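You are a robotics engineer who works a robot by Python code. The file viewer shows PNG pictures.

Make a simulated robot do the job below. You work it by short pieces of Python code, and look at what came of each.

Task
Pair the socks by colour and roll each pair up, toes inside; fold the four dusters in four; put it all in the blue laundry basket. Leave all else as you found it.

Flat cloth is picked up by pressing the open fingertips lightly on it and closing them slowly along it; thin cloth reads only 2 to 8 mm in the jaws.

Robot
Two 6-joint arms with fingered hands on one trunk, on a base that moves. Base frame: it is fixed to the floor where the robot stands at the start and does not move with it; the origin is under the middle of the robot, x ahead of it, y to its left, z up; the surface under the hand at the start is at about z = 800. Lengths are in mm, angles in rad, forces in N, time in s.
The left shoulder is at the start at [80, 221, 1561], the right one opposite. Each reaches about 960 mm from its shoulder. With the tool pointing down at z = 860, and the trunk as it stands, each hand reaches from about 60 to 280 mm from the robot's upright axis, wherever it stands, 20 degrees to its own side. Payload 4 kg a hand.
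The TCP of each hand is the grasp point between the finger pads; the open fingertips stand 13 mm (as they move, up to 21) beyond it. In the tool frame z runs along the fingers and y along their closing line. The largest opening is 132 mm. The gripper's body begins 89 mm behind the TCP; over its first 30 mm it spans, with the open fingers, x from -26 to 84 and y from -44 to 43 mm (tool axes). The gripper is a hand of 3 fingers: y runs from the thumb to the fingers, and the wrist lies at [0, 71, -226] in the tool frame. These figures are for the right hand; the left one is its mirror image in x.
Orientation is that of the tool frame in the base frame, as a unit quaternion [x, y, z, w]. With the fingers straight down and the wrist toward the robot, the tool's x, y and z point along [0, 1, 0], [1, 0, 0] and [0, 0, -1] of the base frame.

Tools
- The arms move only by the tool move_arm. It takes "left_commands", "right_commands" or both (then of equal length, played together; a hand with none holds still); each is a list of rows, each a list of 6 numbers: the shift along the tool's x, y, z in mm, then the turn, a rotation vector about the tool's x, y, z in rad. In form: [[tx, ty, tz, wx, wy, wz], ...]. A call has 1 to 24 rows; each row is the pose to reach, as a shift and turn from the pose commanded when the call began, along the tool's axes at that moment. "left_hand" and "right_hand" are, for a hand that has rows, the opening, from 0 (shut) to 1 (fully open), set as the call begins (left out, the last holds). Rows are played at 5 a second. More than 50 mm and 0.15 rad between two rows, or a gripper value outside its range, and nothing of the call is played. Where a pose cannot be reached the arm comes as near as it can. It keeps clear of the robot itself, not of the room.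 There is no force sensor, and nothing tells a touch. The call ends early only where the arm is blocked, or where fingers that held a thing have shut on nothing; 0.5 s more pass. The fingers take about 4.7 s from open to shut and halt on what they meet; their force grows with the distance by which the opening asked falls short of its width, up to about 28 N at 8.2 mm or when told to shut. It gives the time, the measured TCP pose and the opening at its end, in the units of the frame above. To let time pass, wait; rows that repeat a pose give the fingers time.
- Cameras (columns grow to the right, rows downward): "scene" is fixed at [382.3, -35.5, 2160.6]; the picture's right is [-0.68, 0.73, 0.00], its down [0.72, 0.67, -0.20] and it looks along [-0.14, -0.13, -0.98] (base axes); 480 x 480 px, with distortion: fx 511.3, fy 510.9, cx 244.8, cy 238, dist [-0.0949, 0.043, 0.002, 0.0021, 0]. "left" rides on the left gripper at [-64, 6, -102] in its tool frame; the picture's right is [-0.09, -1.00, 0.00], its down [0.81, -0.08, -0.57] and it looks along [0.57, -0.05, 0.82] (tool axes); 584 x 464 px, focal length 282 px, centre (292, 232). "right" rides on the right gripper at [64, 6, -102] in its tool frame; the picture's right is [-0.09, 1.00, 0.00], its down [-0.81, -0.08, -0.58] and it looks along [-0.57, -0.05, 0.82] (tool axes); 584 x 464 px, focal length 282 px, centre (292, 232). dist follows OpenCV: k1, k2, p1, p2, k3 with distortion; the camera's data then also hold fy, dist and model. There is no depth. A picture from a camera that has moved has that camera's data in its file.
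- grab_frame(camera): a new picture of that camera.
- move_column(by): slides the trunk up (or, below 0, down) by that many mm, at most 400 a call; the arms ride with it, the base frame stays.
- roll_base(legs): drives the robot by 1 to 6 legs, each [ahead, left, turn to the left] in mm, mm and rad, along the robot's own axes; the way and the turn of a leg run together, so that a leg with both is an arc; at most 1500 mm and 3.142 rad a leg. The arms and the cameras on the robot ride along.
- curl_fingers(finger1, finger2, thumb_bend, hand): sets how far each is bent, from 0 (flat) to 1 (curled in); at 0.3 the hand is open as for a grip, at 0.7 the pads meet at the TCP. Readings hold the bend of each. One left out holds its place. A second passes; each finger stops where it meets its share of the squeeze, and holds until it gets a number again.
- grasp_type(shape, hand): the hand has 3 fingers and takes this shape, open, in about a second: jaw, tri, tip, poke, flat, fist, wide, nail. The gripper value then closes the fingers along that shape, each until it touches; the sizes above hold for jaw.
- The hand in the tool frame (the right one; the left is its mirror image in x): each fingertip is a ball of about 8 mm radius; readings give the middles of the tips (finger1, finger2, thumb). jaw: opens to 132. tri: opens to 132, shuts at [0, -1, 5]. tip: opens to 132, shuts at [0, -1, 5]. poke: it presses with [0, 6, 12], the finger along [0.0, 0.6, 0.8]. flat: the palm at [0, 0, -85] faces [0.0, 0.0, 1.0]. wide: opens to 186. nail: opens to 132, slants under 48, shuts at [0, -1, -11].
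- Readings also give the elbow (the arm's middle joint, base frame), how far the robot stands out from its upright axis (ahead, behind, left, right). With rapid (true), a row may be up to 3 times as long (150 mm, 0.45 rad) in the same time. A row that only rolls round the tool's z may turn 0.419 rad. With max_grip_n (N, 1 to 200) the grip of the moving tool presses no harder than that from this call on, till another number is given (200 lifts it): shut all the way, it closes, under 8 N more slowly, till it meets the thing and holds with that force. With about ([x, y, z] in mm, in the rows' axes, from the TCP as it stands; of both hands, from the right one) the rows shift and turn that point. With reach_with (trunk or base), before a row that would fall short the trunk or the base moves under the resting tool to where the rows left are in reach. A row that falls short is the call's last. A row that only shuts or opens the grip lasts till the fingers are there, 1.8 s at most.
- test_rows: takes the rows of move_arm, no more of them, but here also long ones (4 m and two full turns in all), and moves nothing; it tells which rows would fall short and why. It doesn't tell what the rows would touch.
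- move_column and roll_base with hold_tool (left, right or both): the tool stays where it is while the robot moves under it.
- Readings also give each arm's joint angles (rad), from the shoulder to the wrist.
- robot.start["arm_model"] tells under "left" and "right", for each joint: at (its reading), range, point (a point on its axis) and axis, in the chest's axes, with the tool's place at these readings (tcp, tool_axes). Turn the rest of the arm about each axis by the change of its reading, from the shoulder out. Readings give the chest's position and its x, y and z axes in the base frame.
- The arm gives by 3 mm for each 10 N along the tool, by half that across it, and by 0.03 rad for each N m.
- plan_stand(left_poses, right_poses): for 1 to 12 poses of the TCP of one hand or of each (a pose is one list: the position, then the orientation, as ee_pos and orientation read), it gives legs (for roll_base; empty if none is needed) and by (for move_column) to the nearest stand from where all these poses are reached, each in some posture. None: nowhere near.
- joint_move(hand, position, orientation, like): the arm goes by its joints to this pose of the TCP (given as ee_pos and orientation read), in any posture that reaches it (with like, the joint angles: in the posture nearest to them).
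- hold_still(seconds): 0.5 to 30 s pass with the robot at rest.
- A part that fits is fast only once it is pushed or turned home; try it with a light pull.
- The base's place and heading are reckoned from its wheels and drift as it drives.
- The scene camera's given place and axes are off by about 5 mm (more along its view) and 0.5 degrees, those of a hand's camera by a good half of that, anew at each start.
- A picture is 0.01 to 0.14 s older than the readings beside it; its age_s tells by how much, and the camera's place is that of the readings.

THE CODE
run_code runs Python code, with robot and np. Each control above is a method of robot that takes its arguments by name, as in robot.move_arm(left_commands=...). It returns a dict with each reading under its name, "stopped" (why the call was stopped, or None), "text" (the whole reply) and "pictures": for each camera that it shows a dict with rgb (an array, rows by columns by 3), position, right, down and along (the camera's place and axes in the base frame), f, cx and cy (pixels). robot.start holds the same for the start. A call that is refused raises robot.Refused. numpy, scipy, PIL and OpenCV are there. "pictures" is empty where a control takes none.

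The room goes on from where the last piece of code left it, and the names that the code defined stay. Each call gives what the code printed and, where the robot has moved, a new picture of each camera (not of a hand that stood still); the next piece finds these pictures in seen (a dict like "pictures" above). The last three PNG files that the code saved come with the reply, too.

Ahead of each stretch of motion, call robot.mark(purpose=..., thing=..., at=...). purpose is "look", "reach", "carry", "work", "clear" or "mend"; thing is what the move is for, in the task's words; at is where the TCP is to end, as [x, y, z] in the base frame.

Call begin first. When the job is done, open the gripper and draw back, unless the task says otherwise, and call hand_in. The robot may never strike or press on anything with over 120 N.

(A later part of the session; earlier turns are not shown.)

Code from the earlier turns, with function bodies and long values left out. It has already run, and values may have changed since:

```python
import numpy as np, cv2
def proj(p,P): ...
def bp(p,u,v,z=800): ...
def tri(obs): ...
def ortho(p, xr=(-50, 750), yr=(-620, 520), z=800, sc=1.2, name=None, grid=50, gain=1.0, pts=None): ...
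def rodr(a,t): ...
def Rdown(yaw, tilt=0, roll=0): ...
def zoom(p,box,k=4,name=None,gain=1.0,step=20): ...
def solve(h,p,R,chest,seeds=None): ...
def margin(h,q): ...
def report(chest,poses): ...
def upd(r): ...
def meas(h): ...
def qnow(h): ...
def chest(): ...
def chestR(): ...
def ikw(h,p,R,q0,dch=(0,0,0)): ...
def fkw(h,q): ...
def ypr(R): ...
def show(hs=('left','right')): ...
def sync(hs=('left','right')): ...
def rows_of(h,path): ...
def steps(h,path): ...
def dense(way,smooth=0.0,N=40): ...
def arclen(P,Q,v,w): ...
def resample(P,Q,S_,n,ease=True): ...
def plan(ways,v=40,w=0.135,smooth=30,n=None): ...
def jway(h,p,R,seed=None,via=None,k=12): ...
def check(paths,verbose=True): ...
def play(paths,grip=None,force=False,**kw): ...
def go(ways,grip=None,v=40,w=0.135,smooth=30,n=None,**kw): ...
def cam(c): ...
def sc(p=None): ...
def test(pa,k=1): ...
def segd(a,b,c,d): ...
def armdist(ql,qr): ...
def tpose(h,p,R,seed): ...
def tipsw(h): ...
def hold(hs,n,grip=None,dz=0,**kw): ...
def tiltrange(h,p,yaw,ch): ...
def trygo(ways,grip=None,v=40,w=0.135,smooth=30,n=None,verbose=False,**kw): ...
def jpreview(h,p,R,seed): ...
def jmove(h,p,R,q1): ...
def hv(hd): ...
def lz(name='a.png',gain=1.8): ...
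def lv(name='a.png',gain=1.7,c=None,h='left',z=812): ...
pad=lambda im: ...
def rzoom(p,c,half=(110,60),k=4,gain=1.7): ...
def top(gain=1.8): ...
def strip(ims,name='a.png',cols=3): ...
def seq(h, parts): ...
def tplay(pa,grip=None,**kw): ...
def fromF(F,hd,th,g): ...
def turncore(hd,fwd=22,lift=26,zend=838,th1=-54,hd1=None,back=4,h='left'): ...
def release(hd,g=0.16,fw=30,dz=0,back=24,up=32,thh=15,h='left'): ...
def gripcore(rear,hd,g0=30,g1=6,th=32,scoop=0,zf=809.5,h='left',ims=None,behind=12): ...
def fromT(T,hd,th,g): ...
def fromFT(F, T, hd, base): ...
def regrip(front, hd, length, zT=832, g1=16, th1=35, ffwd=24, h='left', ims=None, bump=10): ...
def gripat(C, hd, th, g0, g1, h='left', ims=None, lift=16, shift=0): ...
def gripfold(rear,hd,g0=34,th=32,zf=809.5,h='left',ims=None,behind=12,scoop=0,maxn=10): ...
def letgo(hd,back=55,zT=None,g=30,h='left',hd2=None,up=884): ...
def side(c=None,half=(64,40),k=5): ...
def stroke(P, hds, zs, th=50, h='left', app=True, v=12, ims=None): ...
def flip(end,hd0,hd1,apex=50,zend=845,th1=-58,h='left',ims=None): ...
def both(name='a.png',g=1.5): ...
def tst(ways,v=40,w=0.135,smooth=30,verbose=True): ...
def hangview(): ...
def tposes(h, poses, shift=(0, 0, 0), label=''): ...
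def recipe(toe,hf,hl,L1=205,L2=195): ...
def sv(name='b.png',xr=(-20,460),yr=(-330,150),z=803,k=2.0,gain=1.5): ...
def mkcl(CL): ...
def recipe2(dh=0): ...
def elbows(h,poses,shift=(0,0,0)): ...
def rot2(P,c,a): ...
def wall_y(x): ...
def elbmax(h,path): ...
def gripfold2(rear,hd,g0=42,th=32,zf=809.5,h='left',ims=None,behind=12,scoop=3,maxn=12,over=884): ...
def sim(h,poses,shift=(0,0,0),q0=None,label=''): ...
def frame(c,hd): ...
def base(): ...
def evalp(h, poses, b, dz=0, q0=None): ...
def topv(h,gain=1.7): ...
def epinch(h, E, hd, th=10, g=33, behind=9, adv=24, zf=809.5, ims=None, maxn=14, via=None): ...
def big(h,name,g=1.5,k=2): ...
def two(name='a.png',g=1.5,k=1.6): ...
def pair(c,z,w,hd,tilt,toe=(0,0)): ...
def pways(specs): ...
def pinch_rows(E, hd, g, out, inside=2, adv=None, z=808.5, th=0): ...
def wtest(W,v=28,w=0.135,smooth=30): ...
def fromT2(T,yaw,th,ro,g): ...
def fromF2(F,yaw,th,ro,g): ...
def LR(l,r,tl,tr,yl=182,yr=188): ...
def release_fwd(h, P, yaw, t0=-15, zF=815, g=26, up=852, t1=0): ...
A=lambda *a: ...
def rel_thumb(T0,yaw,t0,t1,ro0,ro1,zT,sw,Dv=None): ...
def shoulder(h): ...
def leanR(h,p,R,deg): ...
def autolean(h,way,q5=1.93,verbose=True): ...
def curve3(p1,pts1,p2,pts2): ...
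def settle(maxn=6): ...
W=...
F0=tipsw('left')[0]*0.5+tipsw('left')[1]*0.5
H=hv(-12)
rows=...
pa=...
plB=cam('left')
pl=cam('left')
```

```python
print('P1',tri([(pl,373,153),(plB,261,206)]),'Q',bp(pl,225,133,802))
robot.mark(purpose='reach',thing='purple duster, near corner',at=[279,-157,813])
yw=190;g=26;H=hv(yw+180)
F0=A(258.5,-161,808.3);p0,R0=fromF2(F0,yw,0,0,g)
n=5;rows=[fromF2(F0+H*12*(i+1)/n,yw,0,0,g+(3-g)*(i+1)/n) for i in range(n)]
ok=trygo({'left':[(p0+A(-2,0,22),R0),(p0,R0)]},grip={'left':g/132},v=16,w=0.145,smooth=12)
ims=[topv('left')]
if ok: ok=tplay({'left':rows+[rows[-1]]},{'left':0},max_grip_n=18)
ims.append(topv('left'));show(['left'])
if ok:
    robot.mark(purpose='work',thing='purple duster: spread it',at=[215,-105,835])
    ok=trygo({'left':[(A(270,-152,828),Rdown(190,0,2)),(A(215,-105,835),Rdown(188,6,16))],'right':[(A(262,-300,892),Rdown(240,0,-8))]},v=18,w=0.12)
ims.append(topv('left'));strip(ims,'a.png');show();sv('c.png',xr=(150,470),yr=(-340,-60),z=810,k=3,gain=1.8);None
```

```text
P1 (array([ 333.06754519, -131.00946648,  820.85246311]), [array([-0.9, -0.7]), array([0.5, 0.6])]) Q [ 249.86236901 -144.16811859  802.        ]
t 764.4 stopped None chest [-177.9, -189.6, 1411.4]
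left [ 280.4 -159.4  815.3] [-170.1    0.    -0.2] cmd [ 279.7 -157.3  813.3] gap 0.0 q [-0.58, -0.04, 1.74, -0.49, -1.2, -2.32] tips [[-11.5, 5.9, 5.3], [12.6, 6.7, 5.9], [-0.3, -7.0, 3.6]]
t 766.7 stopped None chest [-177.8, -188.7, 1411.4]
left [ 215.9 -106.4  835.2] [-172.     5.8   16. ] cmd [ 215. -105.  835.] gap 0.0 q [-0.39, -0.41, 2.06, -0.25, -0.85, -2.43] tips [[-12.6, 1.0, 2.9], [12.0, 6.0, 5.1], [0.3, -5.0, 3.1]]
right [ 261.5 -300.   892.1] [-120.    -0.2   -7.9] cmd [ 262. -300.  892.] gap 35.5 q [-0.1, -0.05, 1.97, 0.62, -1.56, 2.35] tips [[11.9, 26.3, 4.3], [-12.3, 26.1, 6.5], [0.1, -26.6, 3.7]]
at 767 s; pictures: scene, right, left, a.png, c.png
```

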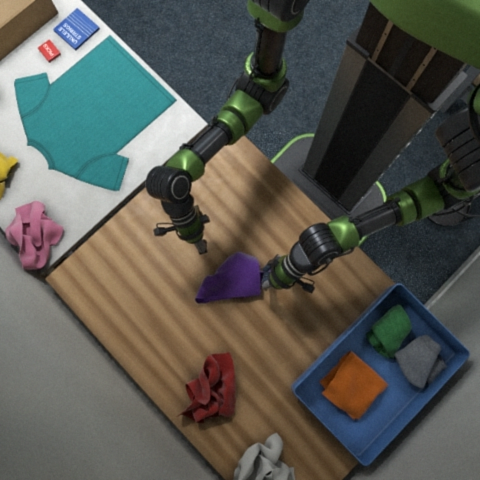

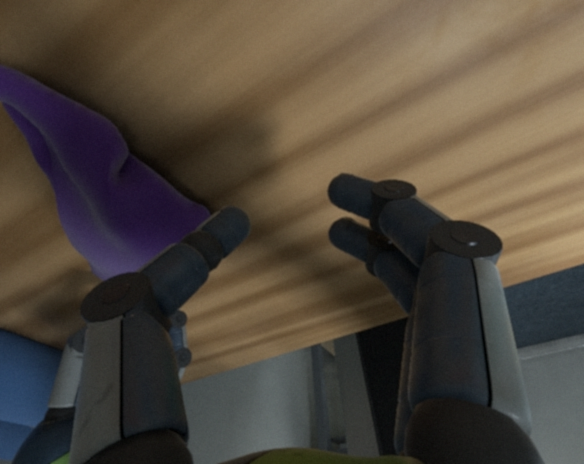

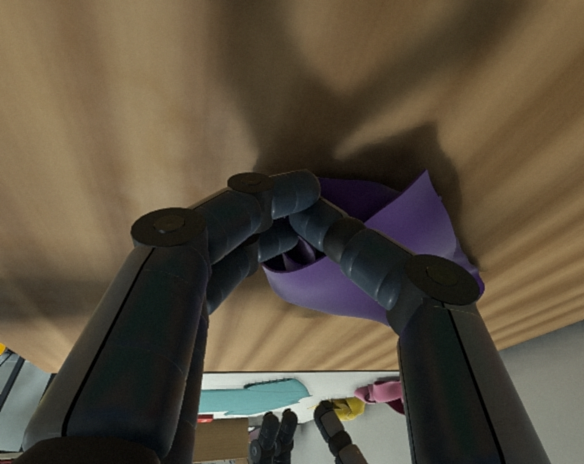

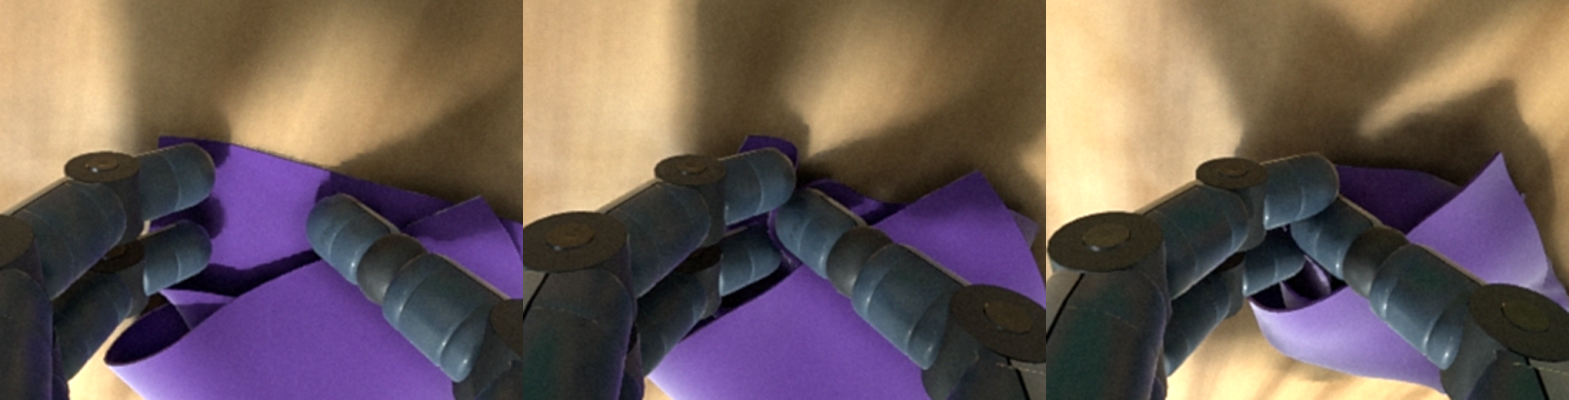

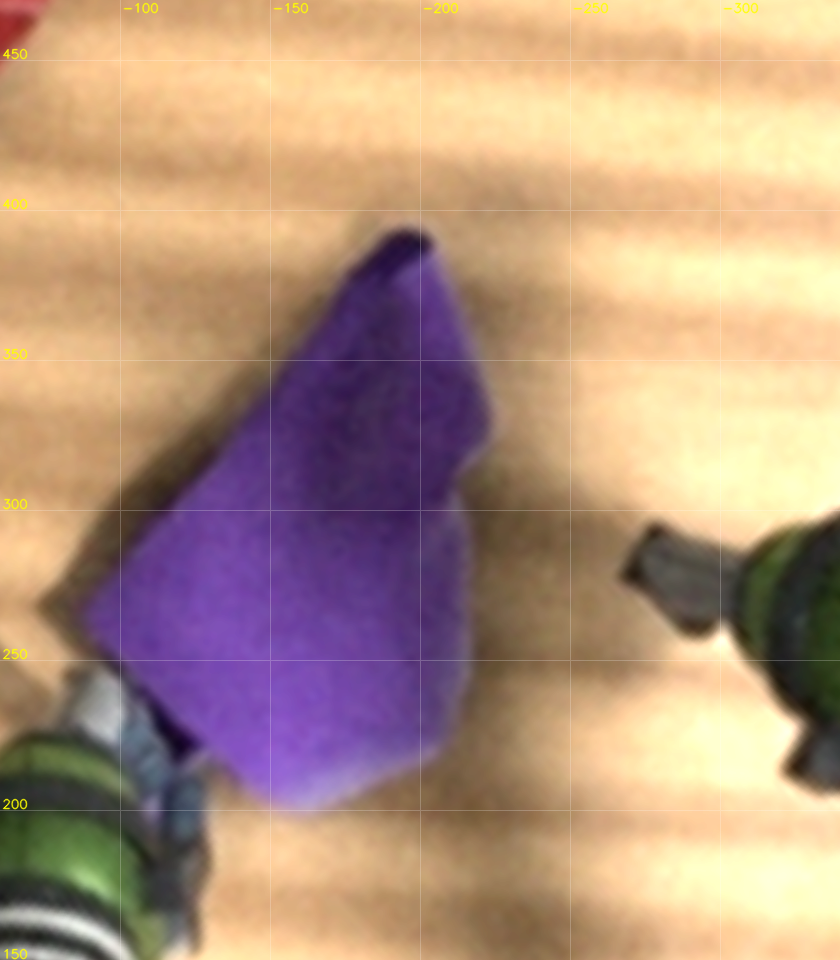

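```python
pl=cam('left');ps=sc()
u,v=proj(ps,A(267,-85,810));print(u,v,tri([(pl,427,170),(ps,u,v)]))
for tl in (38,46):
  for yr_,ro in ((272,0),(280,-4)):
    W={'left':[(A(212,-104,834),Rdown(184,tl,12))],'right':[(A(270,-150,885),Rdown(yr_,-10,ro)),(A(272,-92,846),Rdown(yr_,-12,ro))]}
    print(tl,yr_);wtest(W,v=25)
```

```text
259.3962720077725 295.268276588476 (array([269.15051656, -82.83887699, 822.74498079]), [array([-4.3,  2.9]), array([0.2, 0.7])])
38 272
left n 10 err 0.0@4 margin 0.51 dq 0.18 step 0 0.062 zmin 834 wrist xmax 107 ymax -58 zmin 964 qend [-0.72, -0.57, 1.92, -1.53, -0.62, -1.31]
right n 10 err 0.2@9 margin 0.41 dq 0.08 step 24 0.099 zmin 846 wrist xmax 272 ymax -114 zmin 1081 qend [-0.67, 0.26, 1.48, 0.39, -1.45, 2.21]
    ['every row is in reach'] (204, array([-227.,  146., 1074.]))
38 280
left n 10 err 0.0@4 margin 0.51 dq 0.18 step 0 0.062 zmin 834 wrist xmax 107 ymax -58 zmin 964 qend [-0.72, -0.57, 1.92, -1.53, -0.62, -1.31]
right n 10 err 0.2@9 margin 0.31 dq 0.08 step 24 0.117 zmin 846 wrist xmax 291 ymax -111 zmin 1081 qend [-0.65, 0.31, 1.42, 0.46, -1.54, 2.1]
    ['every row is in reach'] (204, array([-227.,  146., 1074.]))
46 272
left n 10 err 0.1@4 margin 0.51 dq 0.23 step 0 0.078 zmin 834 wrist xmax 105 ymax -58 zmin 936 qend [-0.8, -0.57, 1.83, -1.82, -0.74, -1.04]
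right n 10 err 0.2@9 margin 0.41 dq 0.08 step 24 0.099 zmin 846 wrist xmax 272 ymax -114 zmin 1081 qend [-0.67, 0.26, 1.48, 0.39, -1.45, 2.21]
    ['every row is in reach'] (194, array([-218.,  155., 1074.]))
46 280
left n 10 err 0.1@4 margin 0.51 dq 0.23 step 0 0.078 zmin 834 wrist xmax 105 ymax -58 zmin 936 qend [-0.8, -0.57, 1.83, -1.82, -0.74, -1.04]
right n 10 err 0.2@9 margin 0.31 dq 0.08 step 24 0.117 zmin 846 wrist xmax 291 ymax -111 zmin 1081 qend [-0.65, 0.31, 1.42, 0.46, -1.54, 2.1]
    ['every row is in reach'] (194, array([-218.,  155., 1074.]))
at 770 s; pictures: scene
```

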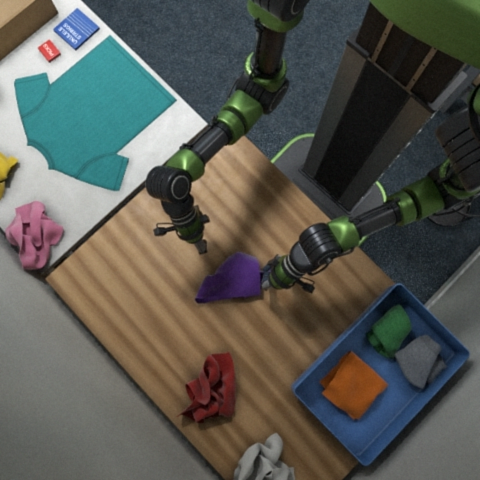

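```python
robot.mark(purpose='reach',thing='purple duster, raised corner',at=[274,-88,870])
W={'left':[(A(211,-104,833),Rdown(184,38,12))],'right':[(A(272,-170,888),Rdown(264,-8,-2)),(A(274,-88,872),Rdown(274,-12,0))]}
ok=trygo(W,grip={'right':32/132},v=24,w=0.12);show();two('a.png',g=1.9)
```

```text
t 772.8 stopped None chest [-177.6, -187.7, 1411.4]
left [ 211.  -104.9  833.1] [-175.8   37.9   11.9] cmd [ 211. -104.  833.] gap 0.0 q [-0.74, -0.57, 1.92, -1.53, -0.64, -1.3] tips [[-12.6, 1.0, 2.9], [12.0, 6.0, 5.1], [0.3, -5.0, 3.1]]
right [274.  -88.6 871.5] [-85.9 -12.1  -0.2] cmd [274. -88. 872.] gap 30.5 q [-0.68, 0.28, 1.54, 0.4, -1.53, 2.22] tips [[11.6, 23.4, 4.9], [-11.2, 24.2, 6.5], [-0.5, -25.2, 3.6]]
at 773 s; pictures: scene, right, left, a.png
```

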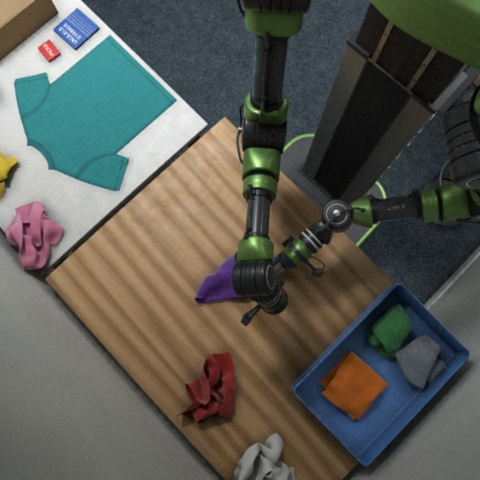

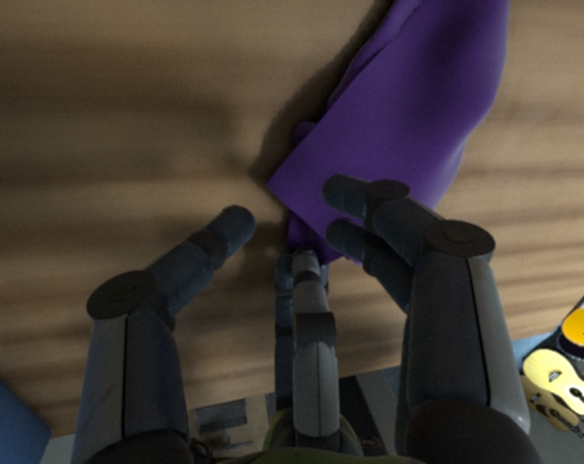

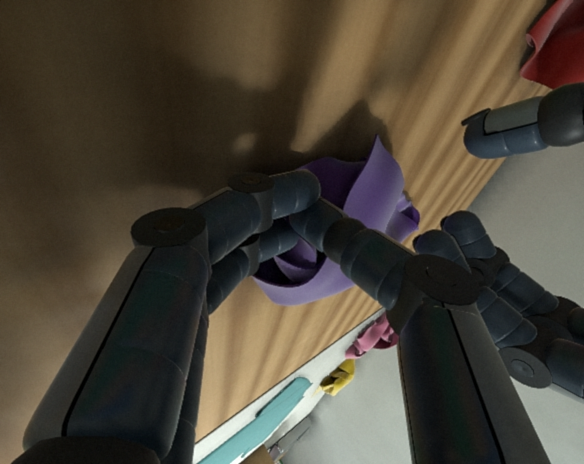

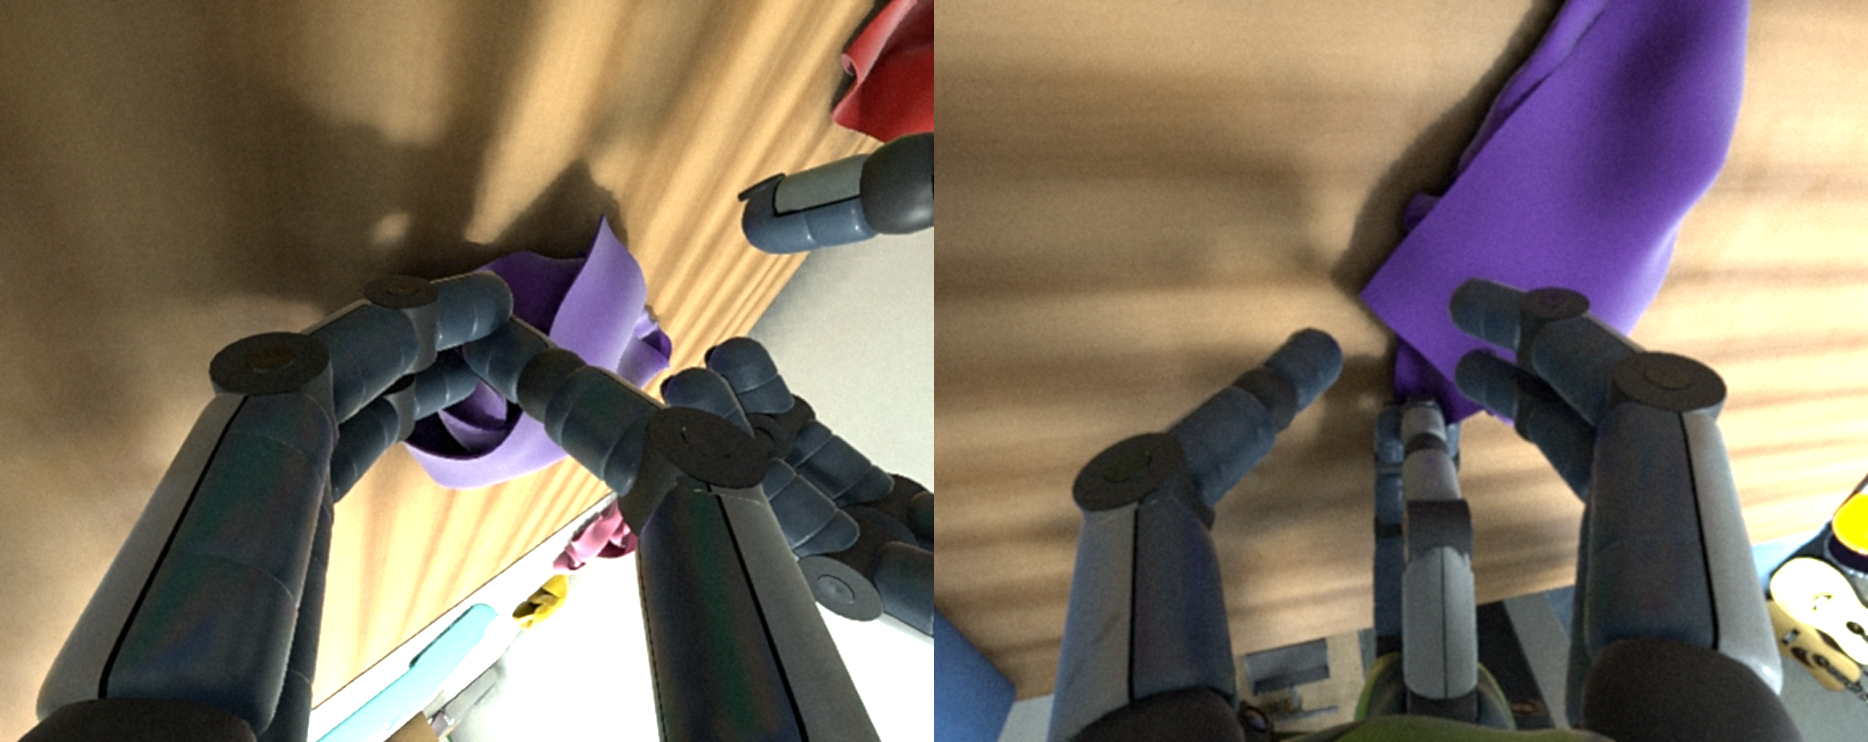

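```python
pl=cam('left');pr=cam('right')
print(tri([(pl,377,134),(pr,267,185)]))
curve3(pl,[(372,152),(360,177),(347,202)],pr,[(267,185),(290,207),(320,233),(345,255)])
curve3(pl,[(388,151),(400,168),(403,188)],pr,[(267,185),(297,149),(325,116),(350,80)]);
```

```text
(array([268.19247488, -84.17662267, 822.0927397 ]), [array([-1.4,  4.3]), array([-3.6, -0.9])])
(372, 152) [265, -89, 825] 0.0
(360, 177) [255, -99, 830] 0.4
(347, 202) [245, -108, 834] 0.1
(388, 151) [274, -89, 828] 0.0
(400, 168) [289, -101, 831] 0.0
(403, 188) [315, -126, 827] 0.0
at 773 s; pictures: none, as the robot has not moved
```

```python
robot.mark(purpose='reach',thing='purple duster, raised corner',at=[271,-106,828])
yw,tl,ro=273,-25,0
Ts=A(270,-68,812.5);p0,R0=fromT2(Ts,yw,tl,ro,32)
Tp=[A(270,-75,812.5),A(270.3,-82,813),A(270.6,-88,815),A(270.8,-93,817.5),A(271,-97,820),A(271,-99,821)]
rows=[fromT2(T,yw,tl,ro,max(3,32-5.6*(i+1))) for i,T in enumerate(Tp)]
ok=trygo({'right':[(p0+A(0,0,20),R0),(p0,R0)]},grip={'right':32/132},v=14,smooth=12)
ims=[topv('right'),topv('left')]
if ok: ok=tplay({'right':rows+[rows[-1]]},{'right':0},max_grip_n=16)
ims+=[topv('right'),topv('left')];strip(ims,'a.png',cols=2);show()
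```

```text
t 776.4 stopped None chest [-177.6, -187.6, 1411.4]
left [ 211.1 -104.8  833.1] [-175.8   37.9   11.9] cmd [ 211. -104.  833.] gap 0.0 q [-0.74, -0.57, 1.92, -1.53, -0.64, -1.3] tips [[-12.6, 1.0, 2.9], [12.0, 6.0, 5.1], [0.3, -5.0, 3.1]]
right [ 271.6 -107.5  828.6] [-87.1 -25.   -0.1] cmd [ 271.4 -106.8  829.1] gap 0.0 q [-0.74, 0.32, 1.35, 0.2, -1.5, 2.26] tips [[11.8, -0.4, 4.7], [-11.7, 2.9, 6.9], [0.0, -3.7, 4.5]]
at 776 s; pictures: scene, right, a.png
```

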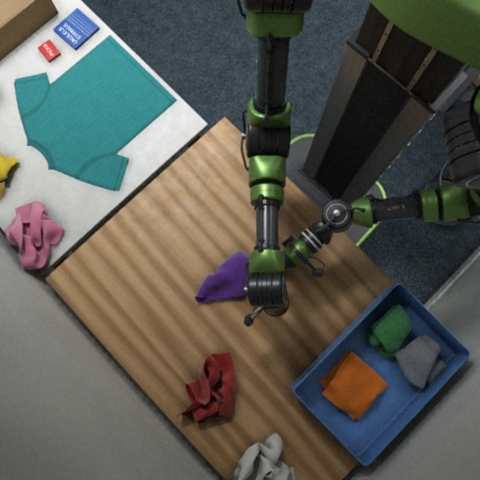

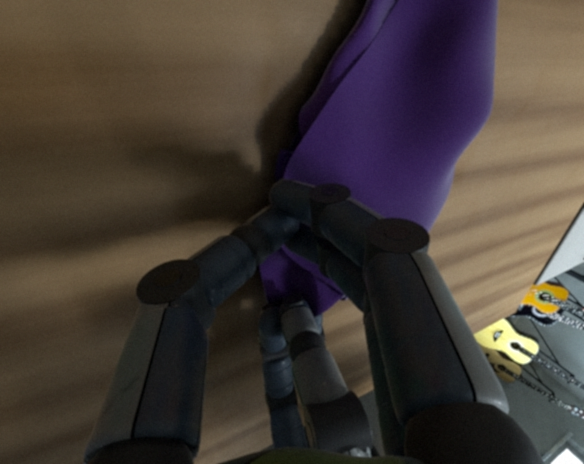

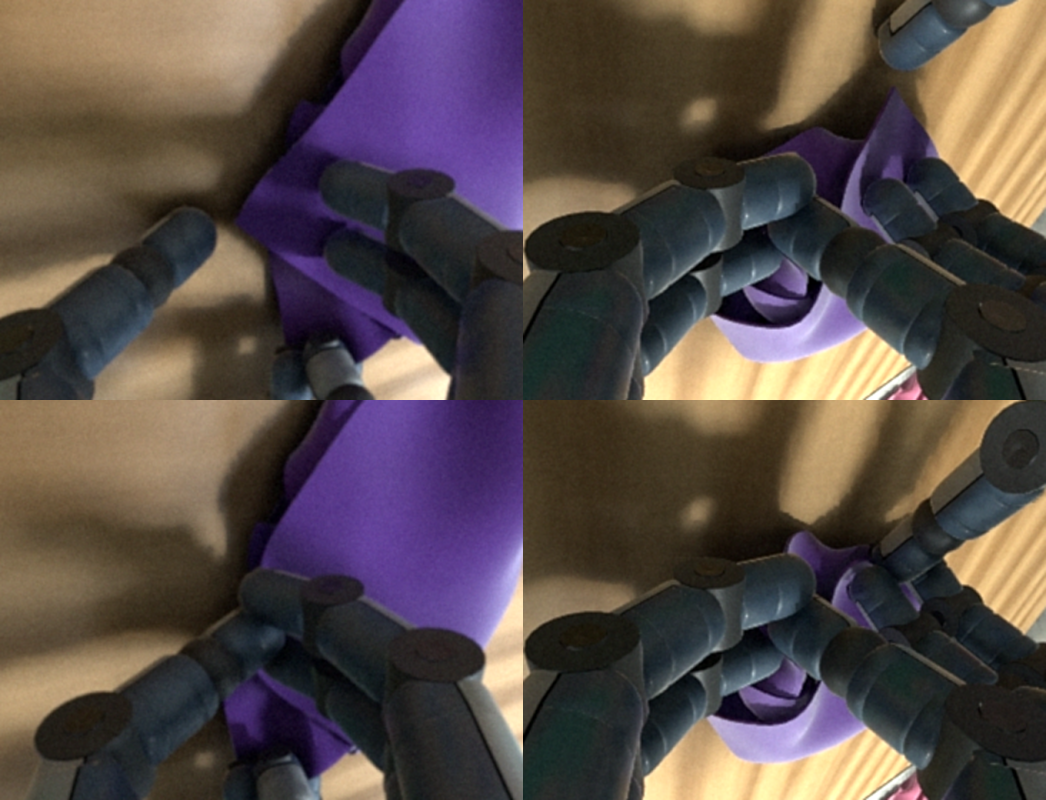

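```python
robot.mark(purpose='mend',thing='purple duster, raised corner',at=[272,-104,866])
ok=trygo({'right':[(A(272,-106,845),Rdown(273,-22,0)),(A(273,-102,866),Rdown(273,-16,0))]},v=8)
ims=[topv('right'),topv('left')]
show(['right']);two('a.png',g=1.9)
```

```text
t 778.2 stopped None chest [-177.7, -187.6, 1411.4]
right [ 273.1 -103.2  865.5] [-87.2 -16.    0.1] cmd [ 273. -102.  866.] gap 0.0 q [-0.68, 0.27, 1.53, 0.33, -1.55, 2.24] tips [[11.8, -0.4, 4.7], [-11.7, 2.9, 6.9], [0.0, -3.7, 4.5]]
at 778 s; pictures: scene, right, a.png
```

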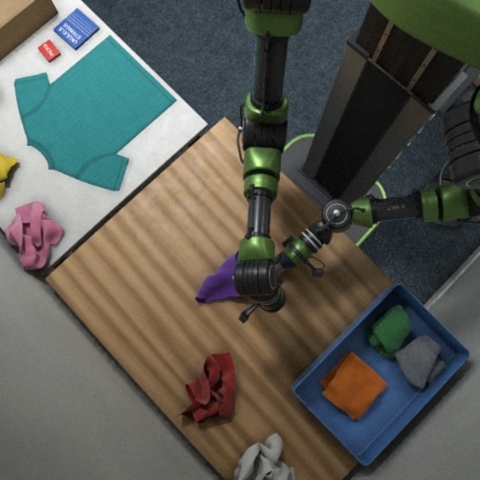

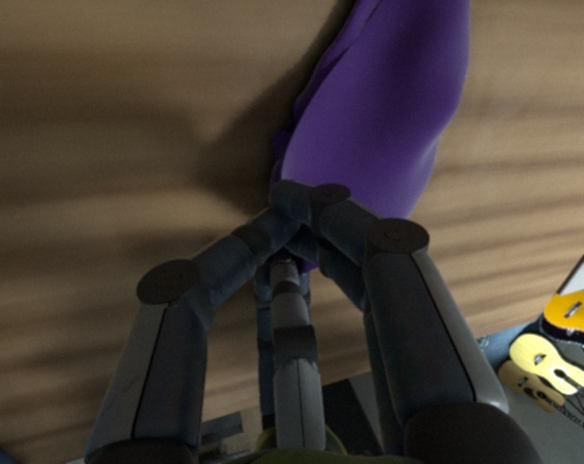

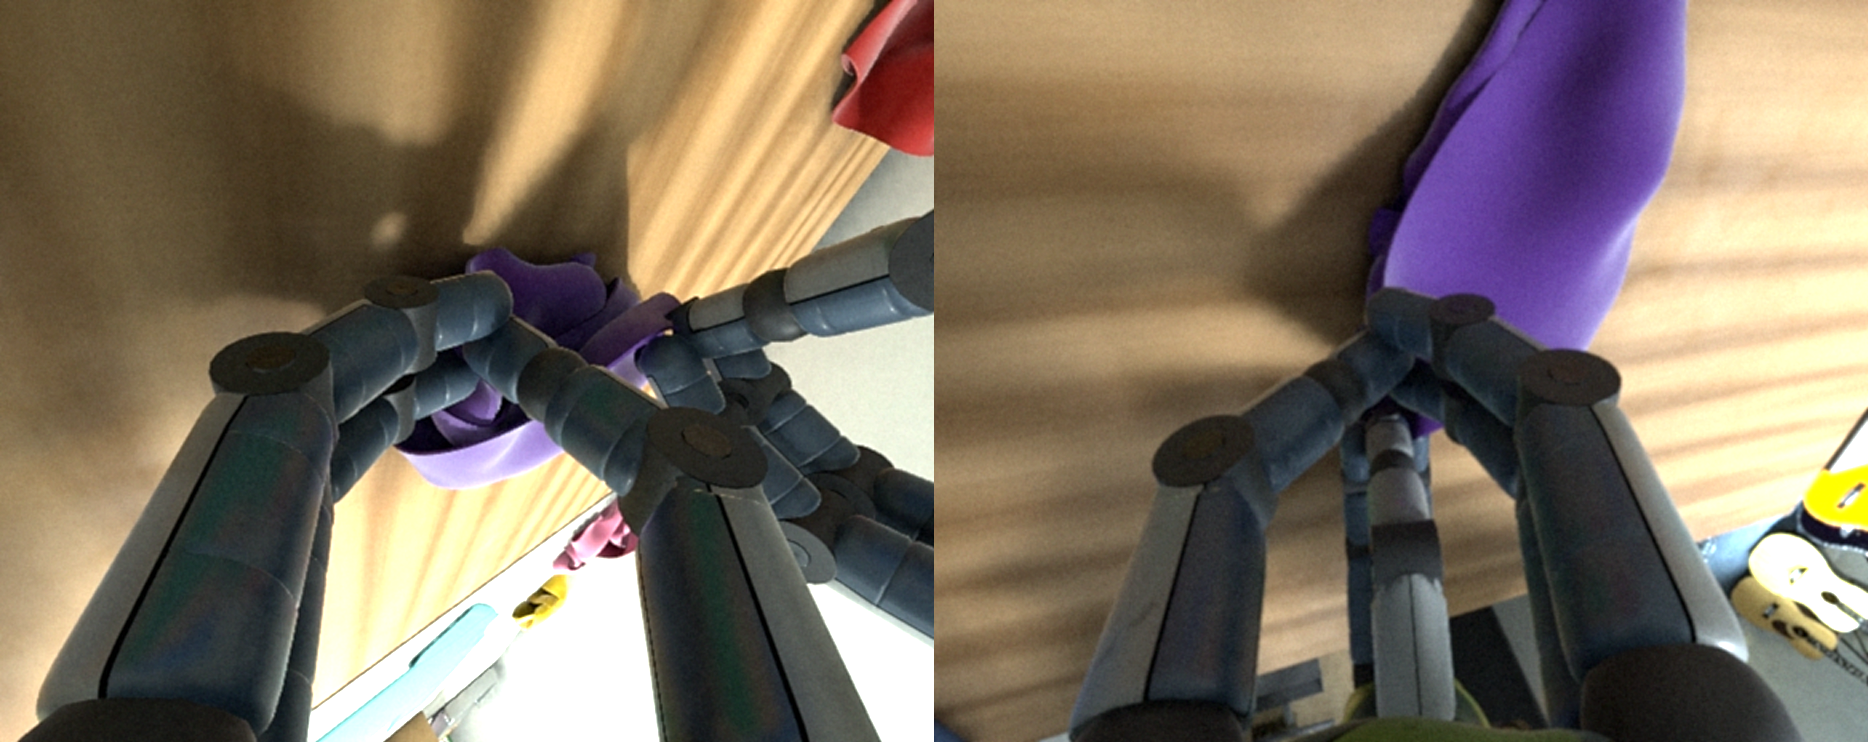

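```python
robot.mark(purpose='work',thing='purple duster: spread it',at=[262,-322,935])
W={'left':[(A(212,-105,842),Rdown(184,34,11)),(A(222,-116,890),Rdown(184,22,6)),(A(236,-128,935),Rdown(186,10,2))],
   'right':[(A(285,-170,905),Rdown(262,-8,0)),(A(280,-255,930),Rdown(235,0,0)),(A(262,-322,935),Rdown(206,4,0))]}
ok=trygo(W,v=18,w=0.12,verbose=True);show();two('a.png',g=1.9);sv('c.png',xr=(150,470),yr=(-400,-60),z=850,k=2.6,gain=1.8);None
```

```text
left n 15 err 0.1@14 margin 0.35 dq 0.16 step 8 0.048 zmin 837 wrist xmax 127 ymax -72 zmin 973 qend [-0.63, -0.22, 2.22, -0.54, -1.3, -2.44]
right n 15 err 0.2@14 margin 0.13 dq 0.08 step 17 0.116 zmin 871 wrist xmax 279 ymax -121 zmin 1107 qend [-0.17, -0.19, 2.22, 0.21, -1.29, 2.87]
t 782.4 stopped None chest [-177.8, -189.0, 1411.4]
left [ 235.9 -129.7  934.9] [-174.    10.     1.7] cmd [ 236. -128.  935.] gap 0.0 q [-0.63, -0.23, 2.23, -0.55, -1.31, -2.44] tips [[-12.6, 1.0, 2.9], [12.0, 6.0, 5.1], [0.3, -5.0, 3.1]]
right [ 261.5 -323.4  935. ] [-154.1    4.     0.2] cmd [ 262. -322.  935.] gap 0.0 q [-0.18, -0.2, 2.23, 0.2, -1.29, 2.88] tips [[11.8, -0.4, 4.7], [-11.7, 2.9, 6.9], [1.0, -3.6, 2.7]]
at 782 s; pictures: scene, right, left, a.png, c.png
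```

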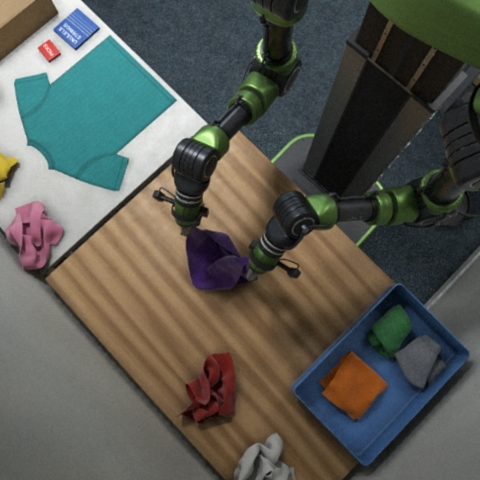

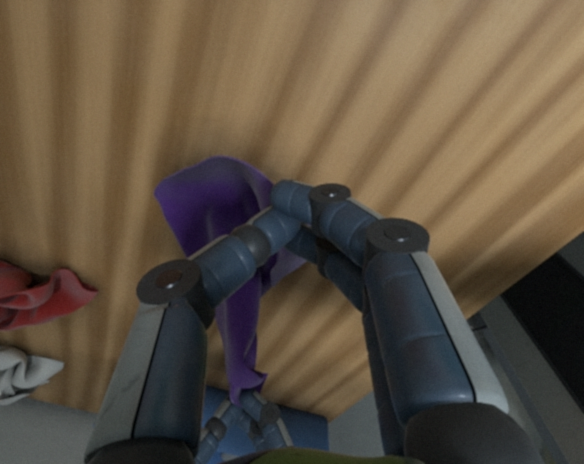

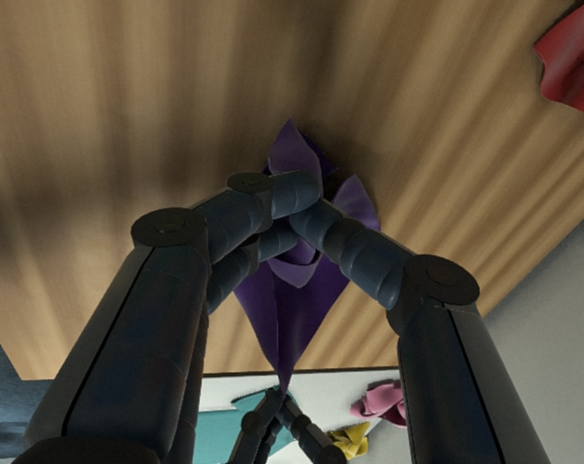

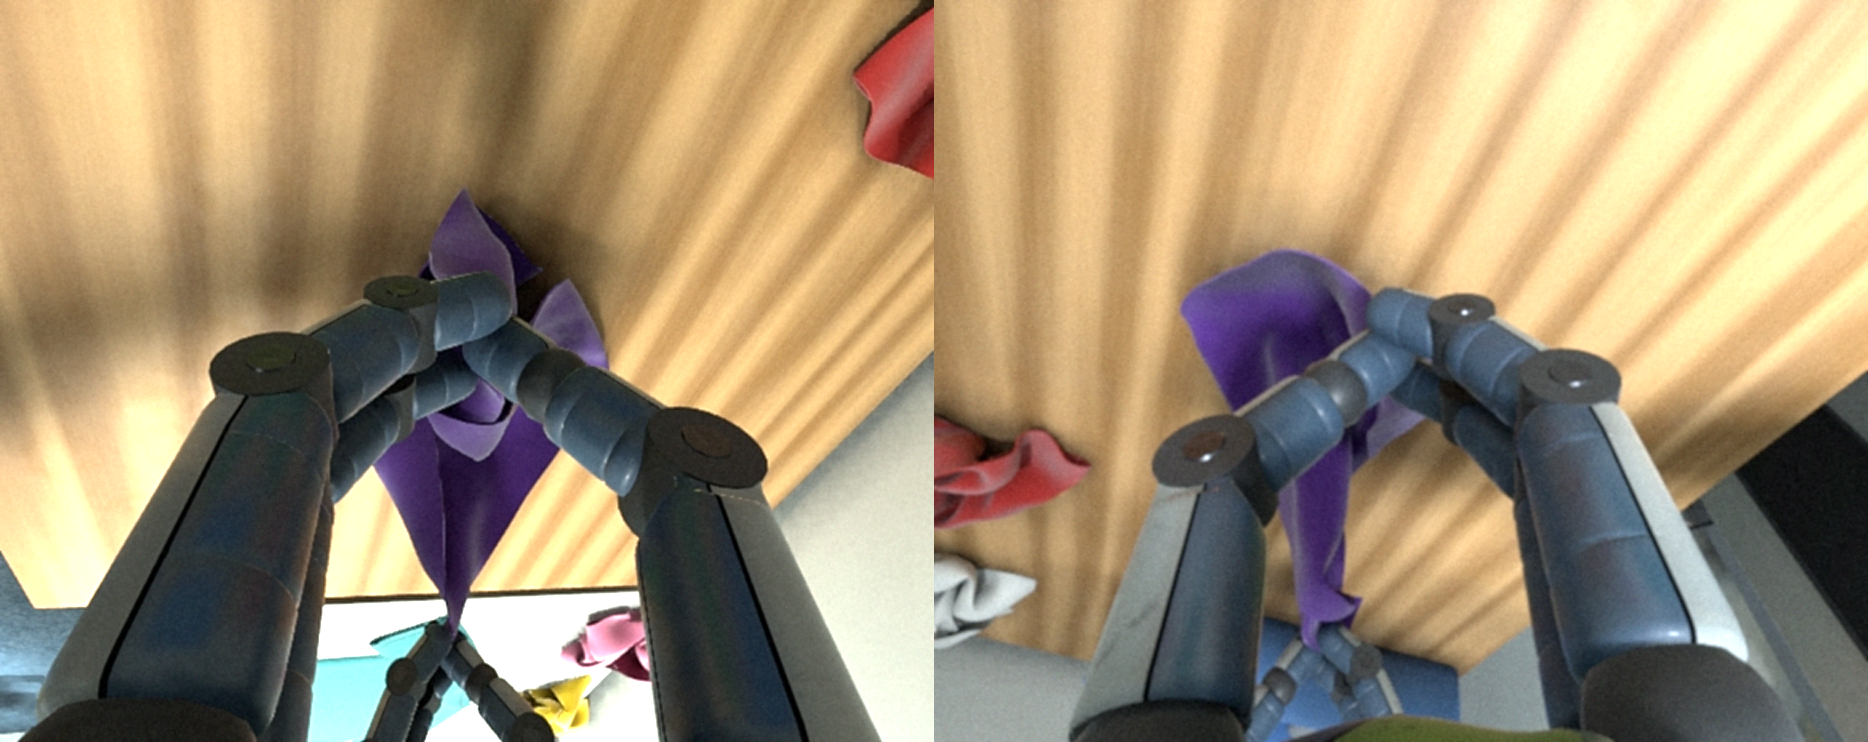

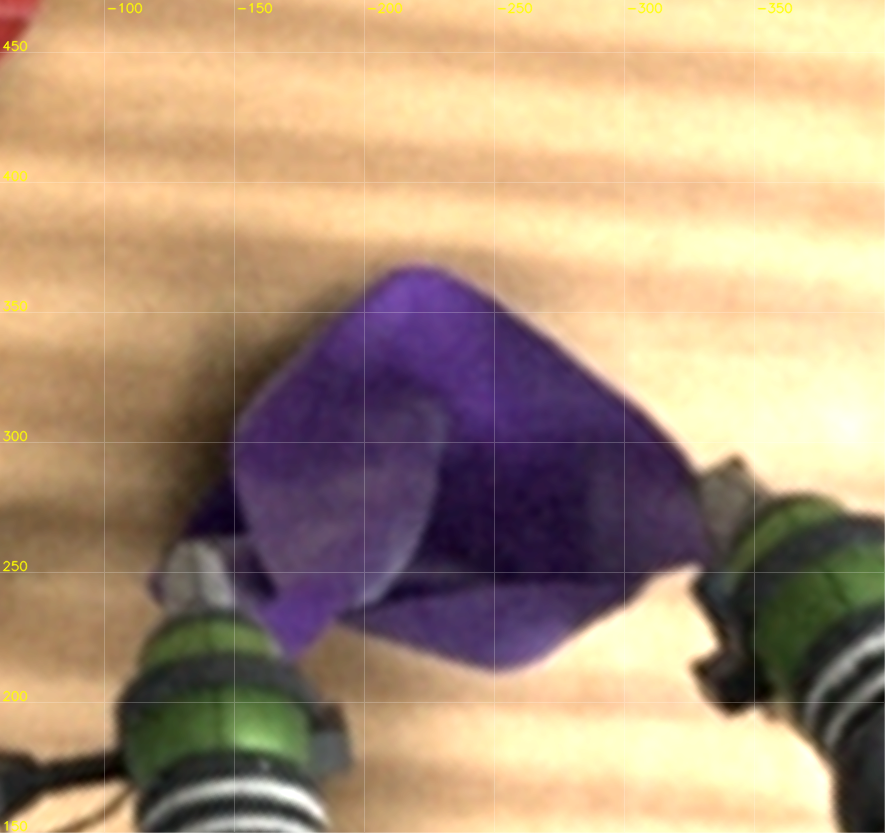

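```python
W={'left':autolean('left',[(A(300,-130,1020),Rdown(186,18)),(A(385,-132,1092),Rdown(186,28))]),
   'right':autolean('right',[(A(318,-334,1020),Rdown(200,14)),(A(395,-346,1092),Rdown(196,26))])}
if wtest(W,v=20):
    ok=trygo(W,v=20);settle();show();two('a.png',g=1.9);sv('c.png',xr=(250,570),yr=(-420,-60),z=950,k=2.6,gain=1.8)
```

```text
left leans [0, 0] [[-174.0, 18.0, 0.0], [-174.0, 28.0, 0.0]]
right leans [0, 0] [[-160.0, 14.0, 0.0], [-164.0, 26.0, 0.0]]
left n 12 err 0.2@0 margin 0.31 dq 0.04 step 20 0.031 zmin 944 wrist xmax 218 ymax -133 zmin 1153 qend [-0.52, 0.15, 2.19, -0.6, -1.29, -2.69]
right n 12 err 0.2@0 margin 0.03 dq 0.03 step 19 0.039 zmin 944 wrist xmax 239 ymax -362 zmin 1163 qend [-0.06, 0.11, 2.27, 0.22, -1.24, 2.98]
    ['every row is in reach'] (290, array([-132.,   56., 1036.]))
settle 1 0
t 785.5 stopped None chest [-176.7, -189.3, 1411.4]
left [ 385.1 -133.9 1092.2] [-174.   28.   -0.] cmd [ 385. -132. 1092.] gap 0.0 q [-0.52, 0.15, 2.2, -0.61, -1.29, -2.69] tips [[-12.6, 1.0, 2.9], [12.0, 6.0, 5.1], [0.3, -5.0, 3.1]]
right [ 393.7 -347.1 1092.4] [-1.641e+02  2.580e+01 -1.000e-01] cmd [ 395. -346. 1092.] gap 0.0 q [-0.06, 0.1, 2.29, 0.21, -1.25, 2.98] tips [[11.8, -0.4, 4.7], [-11.7, 2.9, 6.9], [1.0, -3.6, 2.7]]
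at 786 s; pictures: scene, right, left, a.png, c.png
```

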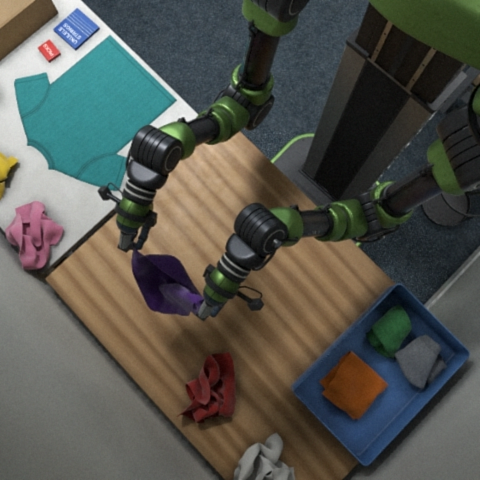

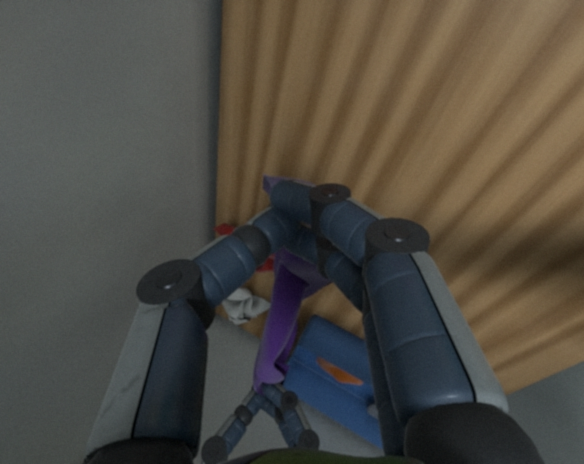

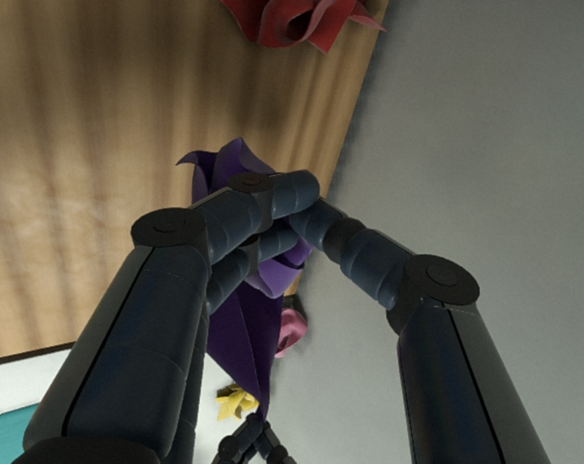

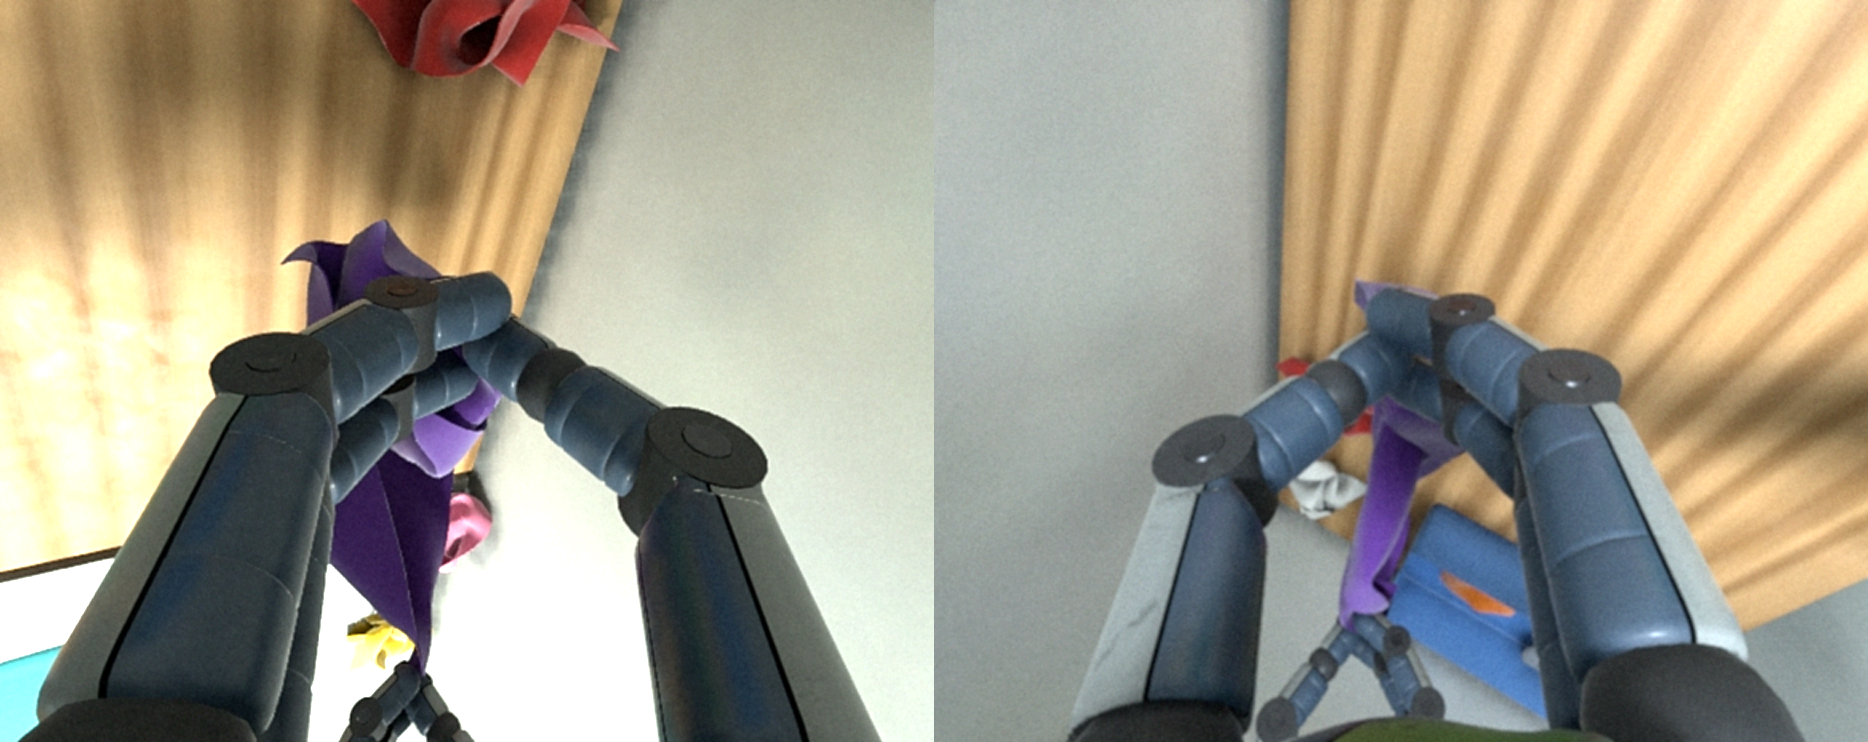

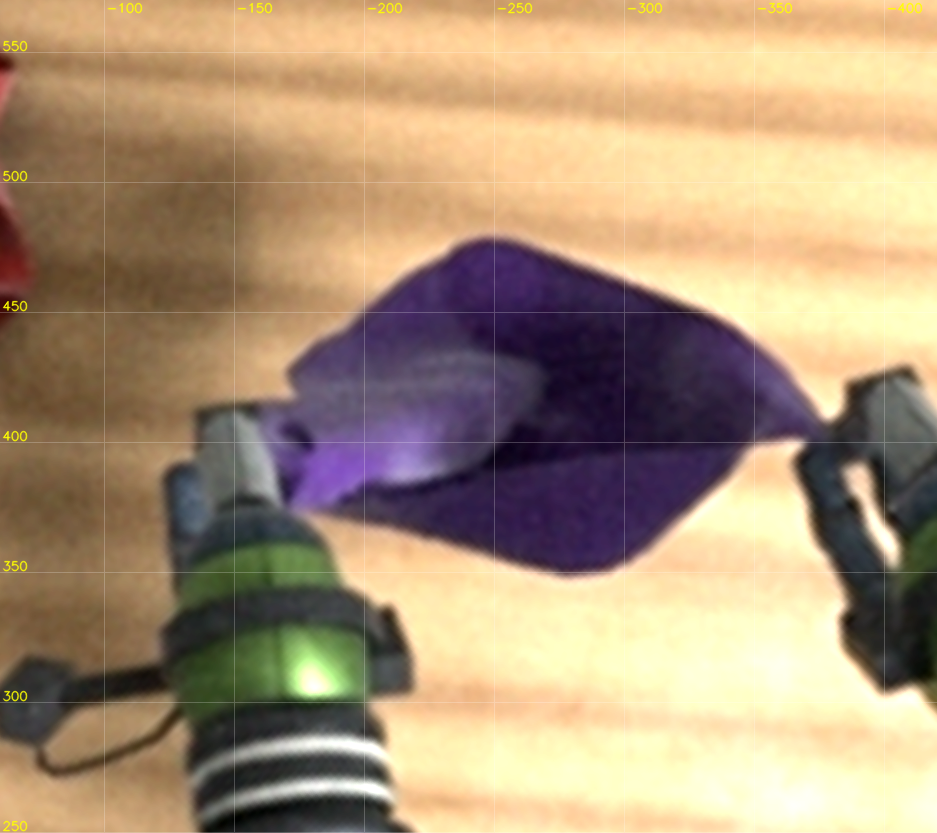

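```python
W={'left':[(A(385,-122,1092),Rdown(184,28))],'right':[(A(395,-356,1092),Rdown(196,26,-6))]}
ok=trygo(W,v=4,w=0.05);settle();show()
pl=cam('left');pr=cam('right')
strip([zoom(pl,(150,120,340,450),2.8,gain=2.4,step=20),zoom(pr,(200,150,370,420),3.4,gain=2.4,step=20)],'a.png');sv('c.png',xr=(290,530),yr=(-420,-80),z=1000,k=3,gain=2.2);None
```

```text
settle 3 0
t 787.2 stopped None chest [-176.5, -189.5, 1411.4]
left [ 385.6 -124.6 1092. ] [-1.757e+02  2.800e+01  1.000e-01] cmd [ 385. -122. 1092.] gap 0.0 q [-0.49, 0.13, 2.22, -0.55, -1.27, -2.73] tips [[-12.6, 1.0, 2.9], [12.0, 6.0, 5.1], [0.3, -5.0, 3.1]]
right [ 393.8 -357.  1092.4] [-164.1   26.3   -6. ] cmd [ 395. -356. 1092.] gap 0.0 q [0.04, 0.11, 2.27, 0.39, -1.27, 2.95] tips [[11.8, -0.4, 4.7], [-11.7, 2.9, 6.9], [1.0, -3.6, 2.7]]
at 789 s; pictures: scene, right, left, a.png, c.png
```

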